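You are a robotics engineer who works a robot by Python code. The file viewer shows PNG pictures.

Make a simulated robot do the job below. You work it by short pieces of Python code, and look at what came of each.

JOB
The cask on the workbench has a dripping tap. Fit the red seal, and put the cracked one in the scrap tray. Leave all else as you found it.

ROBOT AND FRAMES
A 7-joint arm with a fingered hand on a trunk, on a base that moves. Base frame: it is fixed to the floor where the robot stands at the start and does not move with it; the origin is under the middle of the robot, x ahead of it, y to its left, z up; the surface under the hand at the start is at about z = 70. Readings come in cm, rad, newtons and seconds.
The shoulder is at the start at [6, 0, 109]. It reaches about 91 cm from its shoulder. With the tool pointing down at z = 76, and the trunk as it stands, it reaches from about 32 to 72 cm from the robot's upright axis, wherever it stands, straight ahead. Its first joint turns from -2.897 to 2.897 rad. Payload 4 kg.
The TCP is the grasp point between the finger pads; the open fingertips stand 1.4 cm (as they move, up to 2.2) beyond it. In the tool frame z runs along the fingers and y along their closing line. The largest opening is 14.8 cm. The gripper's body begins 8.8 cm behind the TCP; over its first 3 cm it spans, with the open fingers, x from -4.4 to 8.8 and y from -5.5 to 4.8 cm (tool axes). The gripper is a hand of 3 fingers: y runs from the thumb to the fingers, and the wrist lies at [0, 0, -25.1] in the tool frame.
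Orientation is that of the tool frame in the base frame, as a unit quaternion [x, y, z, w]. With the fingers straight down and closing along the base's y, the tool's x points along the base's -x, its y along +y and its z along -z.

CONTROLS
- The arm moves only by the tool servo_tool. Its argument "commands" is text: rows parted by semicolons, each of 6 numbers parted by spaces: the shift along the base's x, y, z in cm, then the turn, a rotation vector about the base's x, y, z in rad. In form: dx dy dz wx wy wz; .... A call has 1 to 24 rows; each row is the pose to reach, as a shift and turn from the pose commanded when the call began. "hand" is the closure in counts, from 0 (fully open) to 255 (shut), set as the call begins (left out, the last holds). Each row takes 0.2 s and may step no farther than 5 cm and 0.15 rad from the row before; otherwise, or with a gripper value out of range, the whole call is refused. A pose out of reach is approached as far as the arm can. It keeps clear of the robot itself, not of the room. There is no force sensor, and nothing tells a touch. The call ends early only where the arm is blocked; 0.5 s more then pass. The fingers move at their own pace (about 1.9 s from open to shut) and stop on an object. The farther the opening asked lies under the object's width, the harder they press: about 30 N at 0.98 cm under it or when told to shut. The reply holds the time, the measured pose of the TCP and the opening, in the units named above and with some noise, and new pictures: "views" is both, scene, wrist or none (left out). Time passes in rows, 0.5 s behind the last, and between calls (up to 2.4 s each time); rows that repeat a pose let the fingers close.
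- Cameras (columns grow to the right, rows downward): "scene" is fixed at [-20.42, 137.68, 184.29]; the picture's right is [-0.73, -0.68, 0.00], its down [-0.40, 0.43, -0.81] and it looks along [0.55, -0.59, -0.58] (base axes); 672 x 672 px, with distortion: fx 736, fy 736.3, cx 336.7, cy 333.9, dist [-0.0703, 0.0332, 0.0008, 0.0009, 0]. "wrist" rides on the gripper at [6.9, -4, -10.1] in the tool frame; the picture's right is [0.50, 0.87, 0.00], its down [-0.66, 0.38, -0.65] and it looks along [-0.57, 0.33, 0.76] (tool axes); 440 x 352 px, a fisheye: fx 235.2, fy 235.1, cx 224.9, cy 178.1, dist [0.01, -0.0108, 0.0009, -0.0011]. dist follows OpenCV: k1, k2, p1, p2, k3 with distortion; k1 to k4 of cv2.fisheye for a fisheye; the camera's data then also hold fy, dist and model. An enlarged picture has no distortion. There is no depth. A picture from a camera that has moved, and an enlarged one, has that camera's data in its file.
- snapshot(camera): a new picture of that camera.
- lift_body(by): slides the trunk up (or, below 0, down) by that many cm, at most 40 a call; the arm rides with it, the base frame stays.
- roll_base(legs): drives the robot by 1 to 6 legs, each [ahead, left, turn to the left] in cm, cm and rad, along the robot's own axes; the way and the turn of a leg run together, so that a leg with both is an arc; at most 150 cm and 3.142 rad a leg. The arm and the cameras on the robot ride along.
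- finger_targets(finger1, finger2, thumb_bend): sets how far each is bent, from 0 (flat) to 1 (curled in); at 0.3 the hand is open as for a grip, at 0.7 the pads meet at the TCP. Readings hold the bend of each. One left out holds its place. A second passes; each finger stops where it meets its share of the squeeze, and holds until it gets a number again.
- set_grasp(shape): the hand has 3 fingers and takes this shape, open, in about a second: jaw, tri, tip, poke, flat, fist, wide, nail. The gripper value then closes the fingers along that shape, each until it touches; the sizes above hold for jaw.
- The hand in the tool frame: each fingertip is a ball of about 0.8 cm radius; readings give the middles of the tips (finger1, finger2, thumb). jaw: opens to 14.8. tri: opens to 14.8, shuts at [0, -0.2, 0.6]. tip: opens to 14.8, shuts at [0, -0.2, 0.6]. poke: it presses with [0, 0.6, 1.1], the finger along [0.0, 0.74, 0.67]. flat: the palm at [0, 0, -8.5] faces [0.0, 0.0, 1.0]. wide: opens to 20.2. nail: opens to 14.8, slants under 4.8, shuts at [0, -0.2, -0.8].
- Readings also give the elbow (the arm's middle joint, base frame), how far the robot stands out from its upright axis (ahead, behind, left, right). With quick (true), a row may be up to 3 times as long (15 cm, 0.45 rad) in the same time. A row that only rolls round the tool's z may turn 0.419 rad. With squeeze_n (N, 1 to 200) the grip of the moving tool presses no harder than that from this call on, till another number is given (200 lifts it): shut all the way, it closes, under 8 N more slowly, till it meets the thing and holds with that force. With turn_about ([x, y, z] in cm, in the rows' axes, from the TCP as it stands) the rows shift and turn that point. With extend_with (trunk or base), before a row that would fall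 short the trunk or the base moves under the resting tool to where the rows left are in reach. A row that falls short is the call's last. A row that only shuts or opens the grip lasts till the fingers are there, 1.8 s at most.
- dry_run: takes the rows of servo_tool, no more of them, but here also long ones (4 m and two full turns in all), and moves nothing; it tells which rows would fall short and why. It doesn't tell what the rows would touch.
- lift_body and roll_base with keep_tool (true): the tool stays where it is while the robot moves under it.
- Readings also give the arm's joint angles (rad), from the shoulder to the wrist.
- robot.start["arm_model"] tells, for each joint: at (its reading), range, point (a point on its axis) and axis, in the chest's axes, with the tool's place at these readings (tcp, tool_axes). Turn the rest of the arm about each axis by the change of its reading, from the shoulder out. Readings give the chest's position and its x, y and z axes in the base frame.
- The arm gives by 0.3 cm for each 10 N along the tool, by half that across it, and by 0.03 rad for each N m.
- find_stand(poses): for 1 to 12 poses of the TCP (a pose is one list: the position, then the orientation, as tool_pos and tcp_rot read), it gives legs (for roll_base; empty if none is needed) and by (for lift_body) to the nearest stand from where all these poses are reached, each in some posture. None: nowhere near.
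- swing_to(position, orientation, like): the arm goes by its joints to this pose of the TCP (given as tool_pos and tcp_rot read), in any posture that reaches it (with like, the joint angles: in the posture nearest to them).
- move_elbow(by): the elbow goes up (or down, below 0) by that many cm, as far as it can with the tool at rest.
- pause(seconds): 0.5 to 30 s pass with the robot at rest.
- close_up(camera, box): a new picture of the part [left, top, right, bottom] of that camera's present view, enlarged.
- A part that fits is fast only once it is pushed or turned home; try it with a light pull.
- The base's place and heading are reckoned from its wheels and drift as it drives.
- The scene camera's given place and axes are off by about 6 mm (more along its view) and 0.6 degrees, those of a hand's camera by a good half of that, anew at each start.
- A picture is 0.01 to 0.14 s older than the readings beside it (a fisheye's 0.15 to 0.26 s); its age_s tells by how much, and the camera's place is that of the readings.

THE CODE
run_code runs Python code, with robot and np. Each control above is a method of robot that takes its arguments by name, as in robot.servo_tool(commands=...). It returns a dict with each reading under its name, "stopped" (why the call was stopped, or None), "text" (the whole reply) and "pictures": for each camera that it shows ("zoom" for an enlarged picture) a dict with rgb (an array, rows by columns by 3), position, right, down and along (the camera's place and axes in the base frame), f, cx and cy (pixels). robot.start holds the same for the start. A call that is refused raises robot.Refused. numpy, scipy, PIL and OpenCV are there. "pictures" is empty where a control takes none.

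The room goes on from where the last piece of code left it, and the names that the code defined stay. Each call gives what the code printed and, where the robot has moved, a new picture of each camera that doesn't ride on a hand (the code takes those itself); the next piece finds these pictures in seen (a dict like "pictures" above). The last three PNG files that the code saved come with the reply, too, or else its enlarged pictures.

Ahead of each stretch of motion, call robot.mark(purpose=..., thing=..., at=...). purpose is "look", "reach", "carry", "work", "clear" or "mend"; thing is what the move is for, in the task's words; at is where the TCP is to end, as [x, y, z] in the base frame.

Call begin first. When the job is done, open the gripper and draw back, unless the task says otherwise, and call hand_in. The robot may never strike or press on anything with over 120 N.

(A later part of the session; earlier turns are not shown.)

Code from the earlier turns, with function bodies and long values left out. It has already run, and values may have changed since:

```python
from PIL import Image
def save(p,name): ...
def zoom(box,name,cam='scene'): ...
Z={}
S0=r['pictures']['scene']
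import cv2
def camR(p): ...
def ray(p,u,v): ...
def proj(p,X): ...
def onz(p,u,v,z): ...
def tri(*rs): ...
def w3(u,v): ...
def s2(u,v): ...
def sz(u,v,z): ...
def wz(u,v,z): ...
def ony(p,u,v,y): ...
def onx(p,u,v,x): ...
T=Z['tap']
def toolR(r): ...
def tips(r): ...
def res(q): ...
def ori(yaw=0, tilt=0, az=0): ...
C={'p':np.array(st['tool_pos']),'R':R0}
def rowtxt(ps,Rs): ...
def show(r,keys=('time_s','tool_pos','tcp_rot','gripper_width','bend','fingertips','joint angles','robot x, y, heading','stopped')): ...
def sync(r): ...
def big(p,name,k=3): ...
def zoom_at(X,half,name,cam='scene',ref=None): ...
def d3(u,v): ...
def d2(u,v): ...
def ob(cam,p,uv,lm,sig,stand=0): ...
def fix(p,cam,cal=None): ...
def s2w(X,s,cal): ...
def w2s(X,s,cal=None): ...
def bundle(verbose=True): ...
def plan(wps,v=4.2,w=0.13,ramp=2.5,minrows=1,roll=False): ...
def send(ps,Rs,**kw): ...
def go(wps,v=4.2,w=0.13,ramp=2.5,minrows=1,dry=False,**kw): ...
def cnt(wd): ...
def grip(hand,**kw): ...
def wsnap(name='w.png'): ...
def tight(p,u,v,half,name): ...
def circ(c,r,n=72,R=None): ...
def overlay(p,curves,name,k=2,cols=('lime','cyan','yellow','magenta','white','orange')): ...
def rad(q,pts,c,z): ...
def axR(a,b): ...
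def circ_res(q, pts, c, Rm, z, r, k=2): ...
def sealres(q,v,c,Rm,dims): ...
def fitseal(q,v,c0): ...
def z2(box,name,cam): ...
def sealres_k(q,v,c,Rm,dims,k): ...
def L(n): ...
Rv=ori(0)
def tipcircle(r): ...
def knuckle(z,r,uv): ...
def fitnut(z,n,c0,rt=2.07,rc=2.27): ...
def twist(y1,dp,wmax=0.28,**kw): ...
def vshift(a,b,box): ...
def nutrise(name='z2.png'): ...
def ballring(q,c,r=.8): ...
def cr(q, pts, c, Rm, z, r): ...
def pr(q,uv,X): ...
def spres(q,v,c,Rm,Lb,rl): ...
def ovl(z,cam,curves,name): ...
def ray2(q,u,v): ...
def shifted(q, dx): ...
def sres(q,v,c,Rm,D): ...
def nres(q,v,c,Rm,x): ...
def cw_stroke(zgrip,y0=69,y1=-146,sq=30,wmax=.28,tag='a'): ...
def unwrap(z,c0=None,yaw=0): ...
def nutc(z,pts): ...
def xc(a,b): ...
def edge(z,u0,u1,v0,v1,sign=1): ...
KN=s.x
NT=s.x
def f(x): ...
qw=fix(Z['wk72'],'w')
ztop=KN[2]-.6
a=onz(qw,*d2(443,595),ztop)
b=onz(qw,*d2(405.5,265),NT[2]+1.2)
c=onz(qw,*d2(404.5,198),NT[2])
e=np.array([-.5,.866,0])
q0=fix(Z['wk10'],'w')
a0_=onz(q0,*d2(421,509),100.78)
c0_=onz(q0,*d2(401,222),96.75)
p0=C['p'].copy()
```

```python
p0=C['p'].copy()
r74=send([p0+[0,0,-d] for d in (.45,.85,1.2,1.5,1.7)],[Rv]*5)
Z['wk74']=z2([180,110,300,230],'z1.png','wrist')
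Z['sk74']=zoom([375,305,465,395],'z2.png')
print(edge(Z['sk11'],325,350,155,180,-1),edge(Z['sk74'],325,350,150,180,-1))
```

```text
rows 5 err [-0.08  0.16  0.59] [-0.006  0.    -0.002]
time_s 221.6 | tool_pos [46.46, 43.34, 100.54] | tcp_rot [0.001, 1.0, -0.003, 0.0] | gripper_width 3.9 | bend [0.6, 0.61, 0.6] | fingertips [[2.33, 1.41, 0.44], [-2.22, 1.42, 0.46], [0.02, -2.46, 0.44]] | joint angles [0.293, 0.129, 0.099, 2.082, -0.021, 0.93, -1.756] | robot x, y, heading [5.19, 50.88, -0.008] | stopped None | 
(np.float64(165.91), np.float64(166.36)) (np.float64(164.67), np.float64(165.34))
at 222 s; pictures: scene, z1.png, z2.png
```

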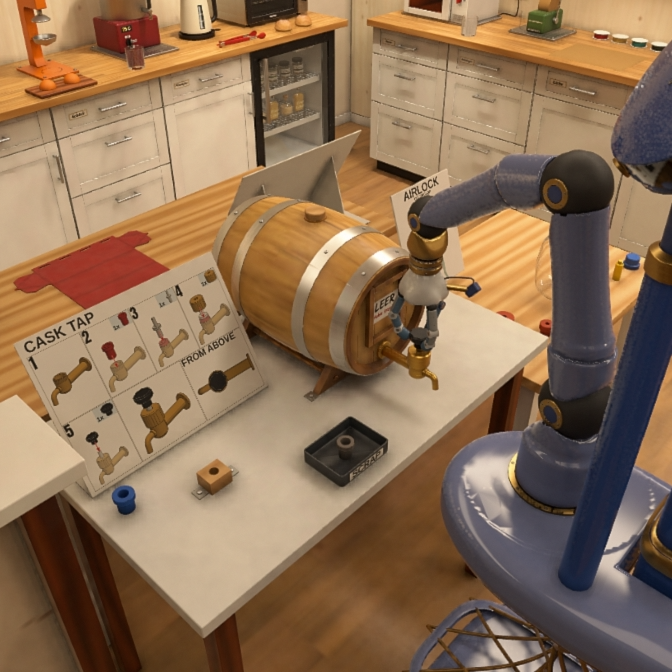

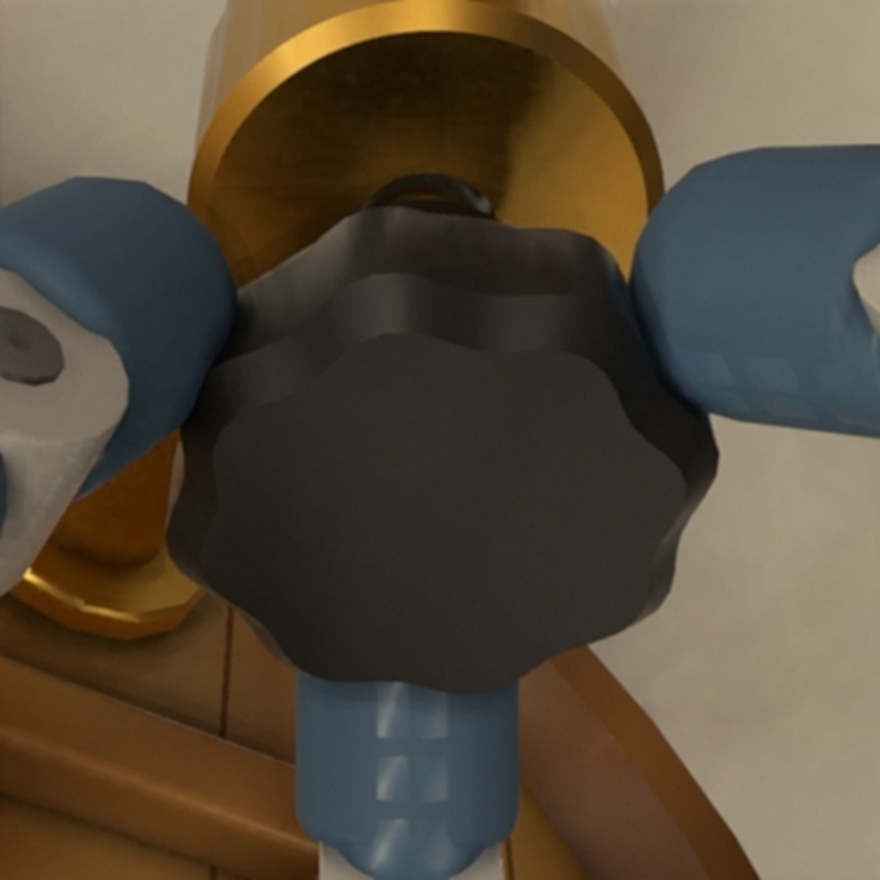

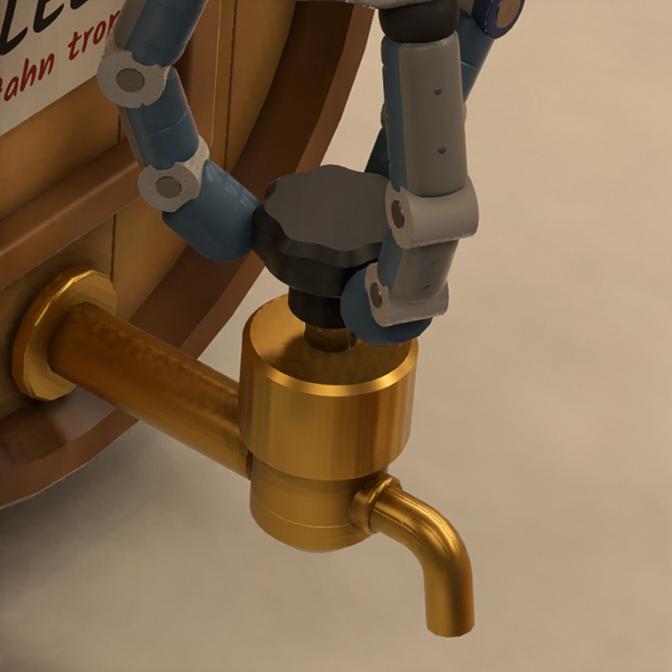

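```python
p0=C['p'].copy()
r75=send([p0+[0,0,.5],p0+[0,0,.85]],[Rv]*2)
Z['sk75']=zoom([375,305,465,395],'z2.png')
print(edge(Z['sk75'],325,350,145,180,-1))
```

```text
rows 2 err [-0.15  0.19 -0.16] [-0.002  0.006  0.   ]
time_s 222.3 | tool_pos [46.39, 43.37, 100.64] | tcp_rot [0.0, 1.0, -0.001, -0.003] | gripper_width 3.86 | bend [0.59, 0.61, 0.6] | fingertips [[2.33, 1.41, 0.44], [-2.22, 1.42, 0.46], [-0.04, -2.39, 0.49]] | joint angles [0.295, 0.126, 0.099, 2.08, -0.019, 0.941, -1.759] | robot x, y, heading [5.2, 50.87, -0.008] | stopped None | 
(np.float64(165.14), np.float64(165.87))
at 222 s; pictures: scene, z2.png
```

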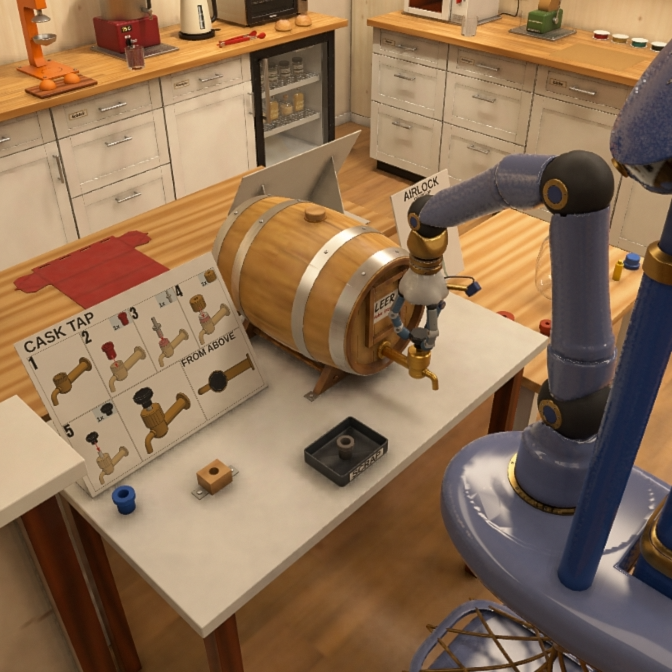

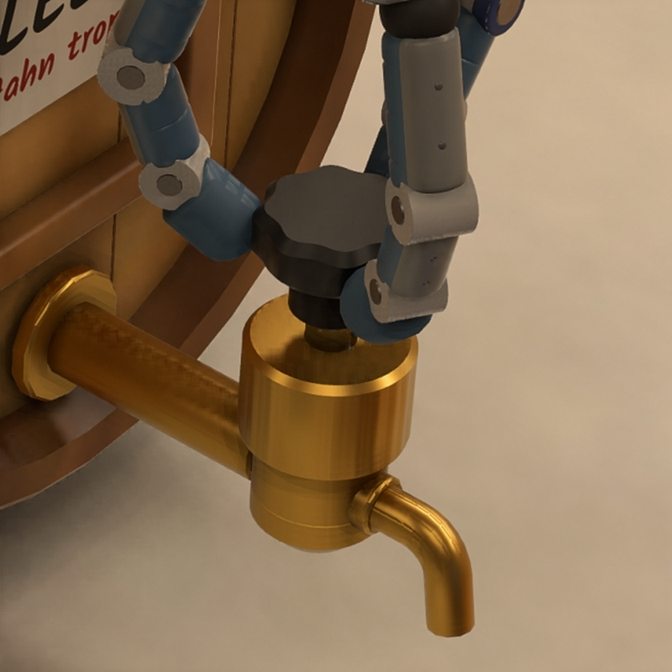

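```python
r76=send([C['p']+[0,0,.16]],[Rv])
Z['sk76']=zoom([375,305,465,395],'z2.png')
print(edge(Z['sk76'],325,350,145,180,-1))
```

```text
rows 1 err [-0.15  0.19 -0.3 ] [-0.002  0.006  0.   ]
time_s 222.6 | tool_pos [46.39, 43.37, 100.66] | tcp_rot [0.0, 1.0, -0.001, -0.003] | gripper_width 3.85 | bend [0.59, 0.61, 0.6] | fingertips [[2.44, 1.42, 0.6], [-2.22, 1.42, 0.46], [-0.04, -2.39, 0.49]] | joint angles [0.295, 0.126, 0.099, 2.08, -0.019, 0.942, -1.759] | robot x, y, heading [5.2, 50.88, -0.008] | stopped None | 
(np.float64(165.1), np.float64(165.83))
at 223 s; pictures: scene, z2.png
```

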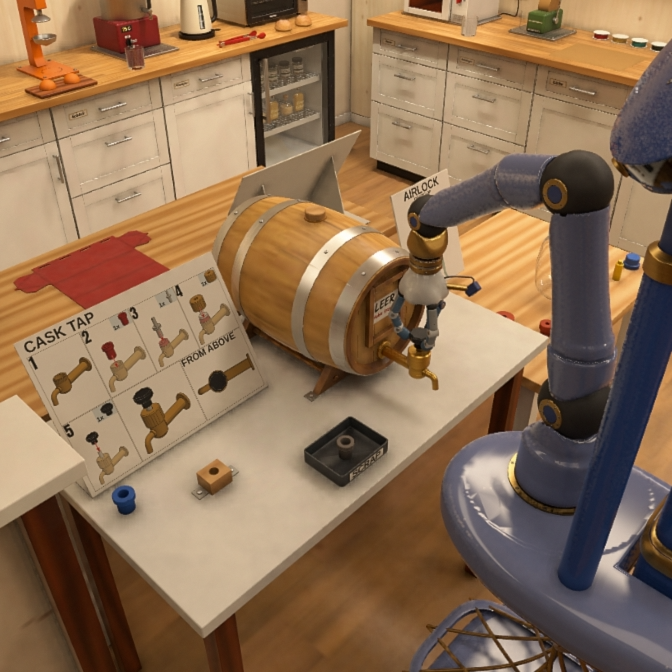

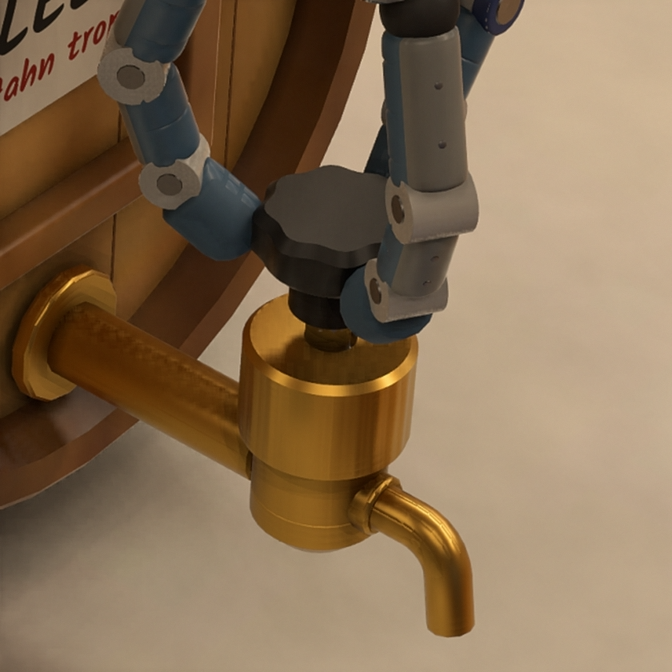

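```python
robot.mark(purpose='clear',thing='tap knob',at=[39,41,114])
r77=grip(cnt(7.0))
p0=C['p'].copy()
r78=go([(p0+[-.3,0,4],Rv),([39,41,114],Rv)],v=3.8,ramp=2.5)
Z['end']=zoom([365,305,477,417],'z1.png')
print(vshift(T,Z['end'],(270,130,400,240)),vshift(T,Z['end'],(300,295,375,330)))
Image.fromarray(np.hstack([T['rgb'][100:540,200:480],Z['end']['rgb'][100:540,200:480]])).resize((1120,880),Image.LANCZOS).save('z1.png')
zoom([95,380,395,560],'z2.png')
S1=robot.snapshot(camera='scene')['pictures']['scene']
df=np.abs(cv2.GaussianBlur(S1['rgb'].astype(np.float32),(0,0),1)-cv2.GaussianBlur(S0['rgb'].astype(np.float32),(0,0),1)).max(2)
Image.fromarray(np.clip(df*4,0,255).astype(np.uint8)).save('z3.png')
```

```text
rows 1 err [-0.03  0.12  0.08] [-0.004  0.002  0.   ]
time_s 224.0 | tool_pos [46.51, 43.3, 101.04] | tcp_rot [0.0, 1.0, -0.002, -0.001] | gripper_width 7.01 | bend [0.51, 0.51, 0.51] | fingertips [[3.74, 2.23, 0.53], [-3.58, 2.1, 0.64], [-0.08, -4.32, 0.65]] | joint angles [0.295, 0.12, 0.099, 2.075, -0.019, 0.946, -1.759] | robot x, y, heading [5.2, 50.87, -0.008] | stopped None | 
rows 7 err [-0.13 -0.11  0.23] [-0.004 -0.002 -0.002]
time_s 225.8 | tool_pos [38.87, 40.89, 114.23] | tcp_rot [0.001, 1.0, -0.002, 0.001] | gripper_width 7.02 | bend [0.51, 0.51, 0.51] | fingertips [[3.74, 2.23, 0.53], [-3.58, 2.1, 0.64], [-0.08, -4.32, 0.65]] | joint angles [0.351, -0.201, 0.014, 1.995, 0.0, 1.344, -1.911] | robot x, y, heading [5.2, 50.88, -0.008] | stopped None | 
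(np.float32(0.7951541), np.float64(-0.25)) (np.float32(0.96163666), np.float64(0.5))
at 226 s; pictures: scene, z1.png, z2.png, z3.png
```

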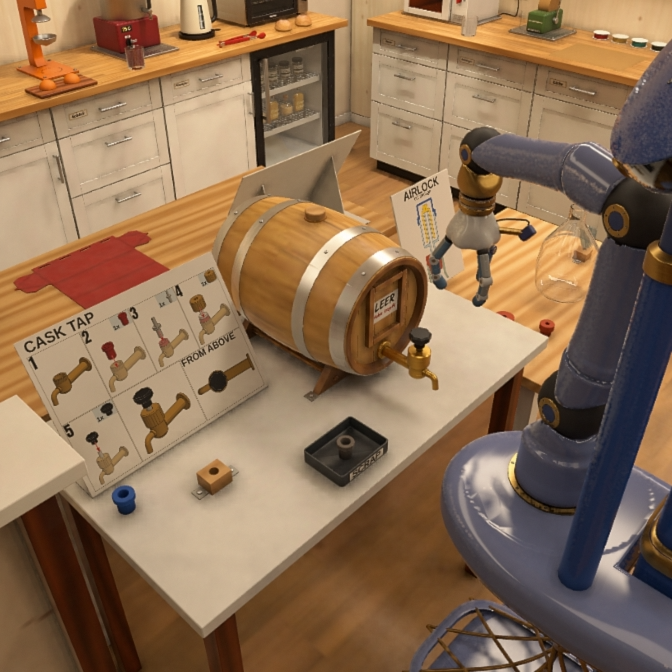

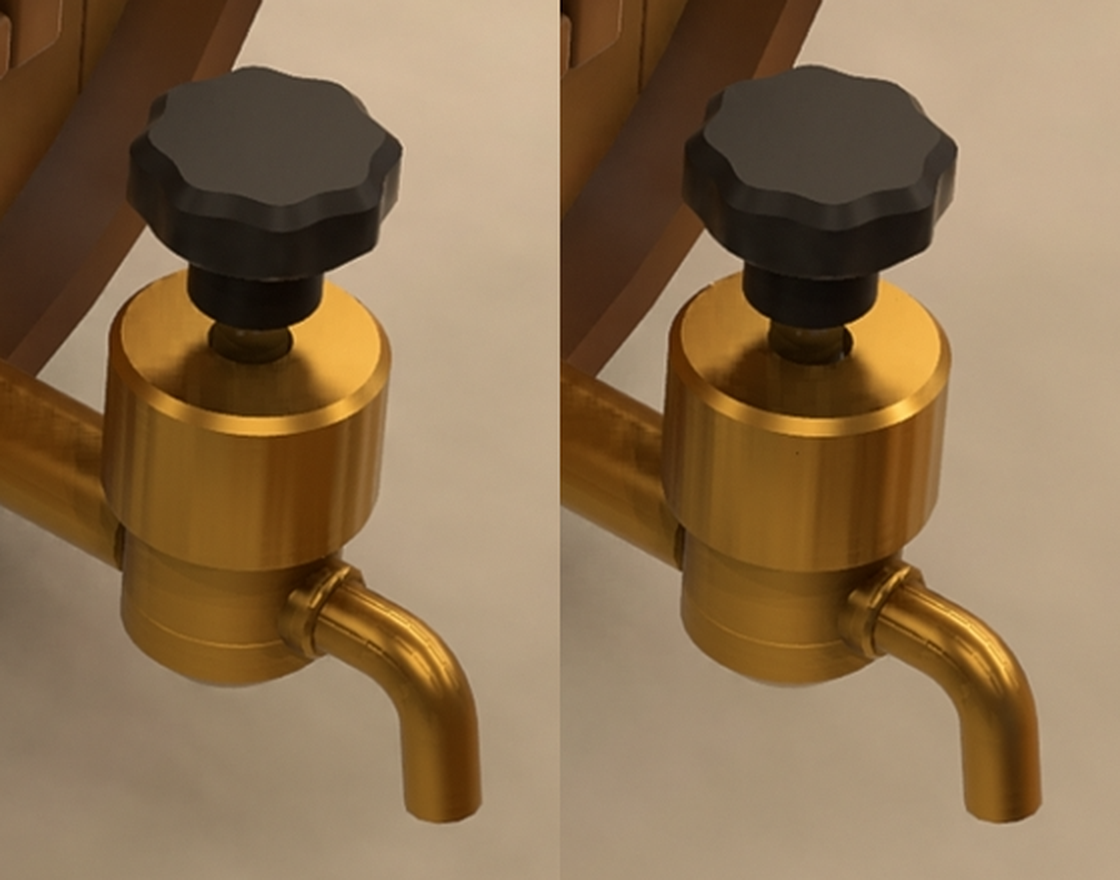

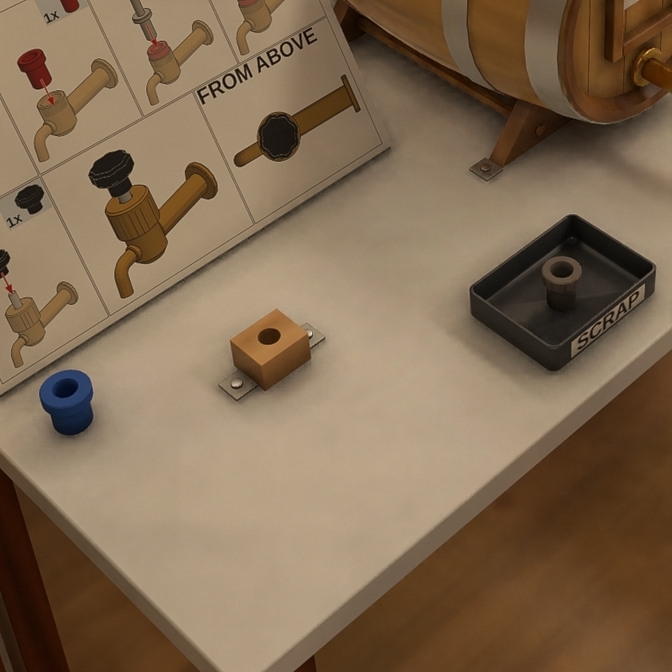

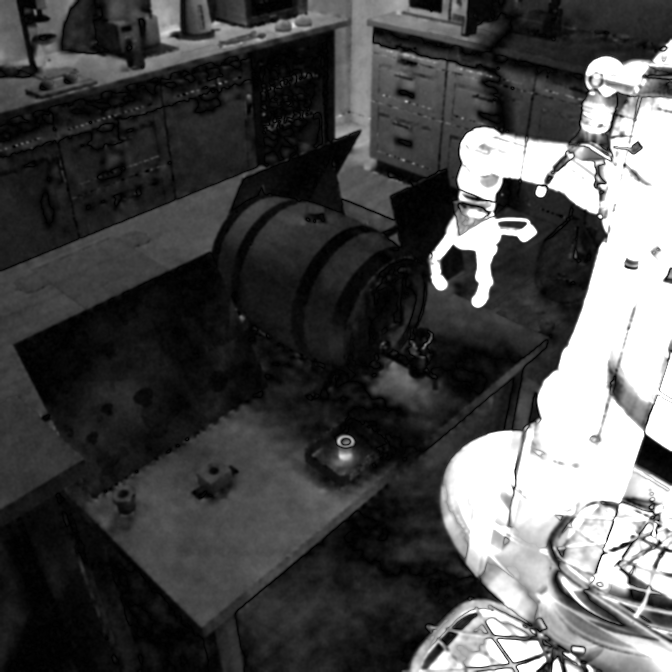

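Request:
hand_in()

```text
Handed in.
```

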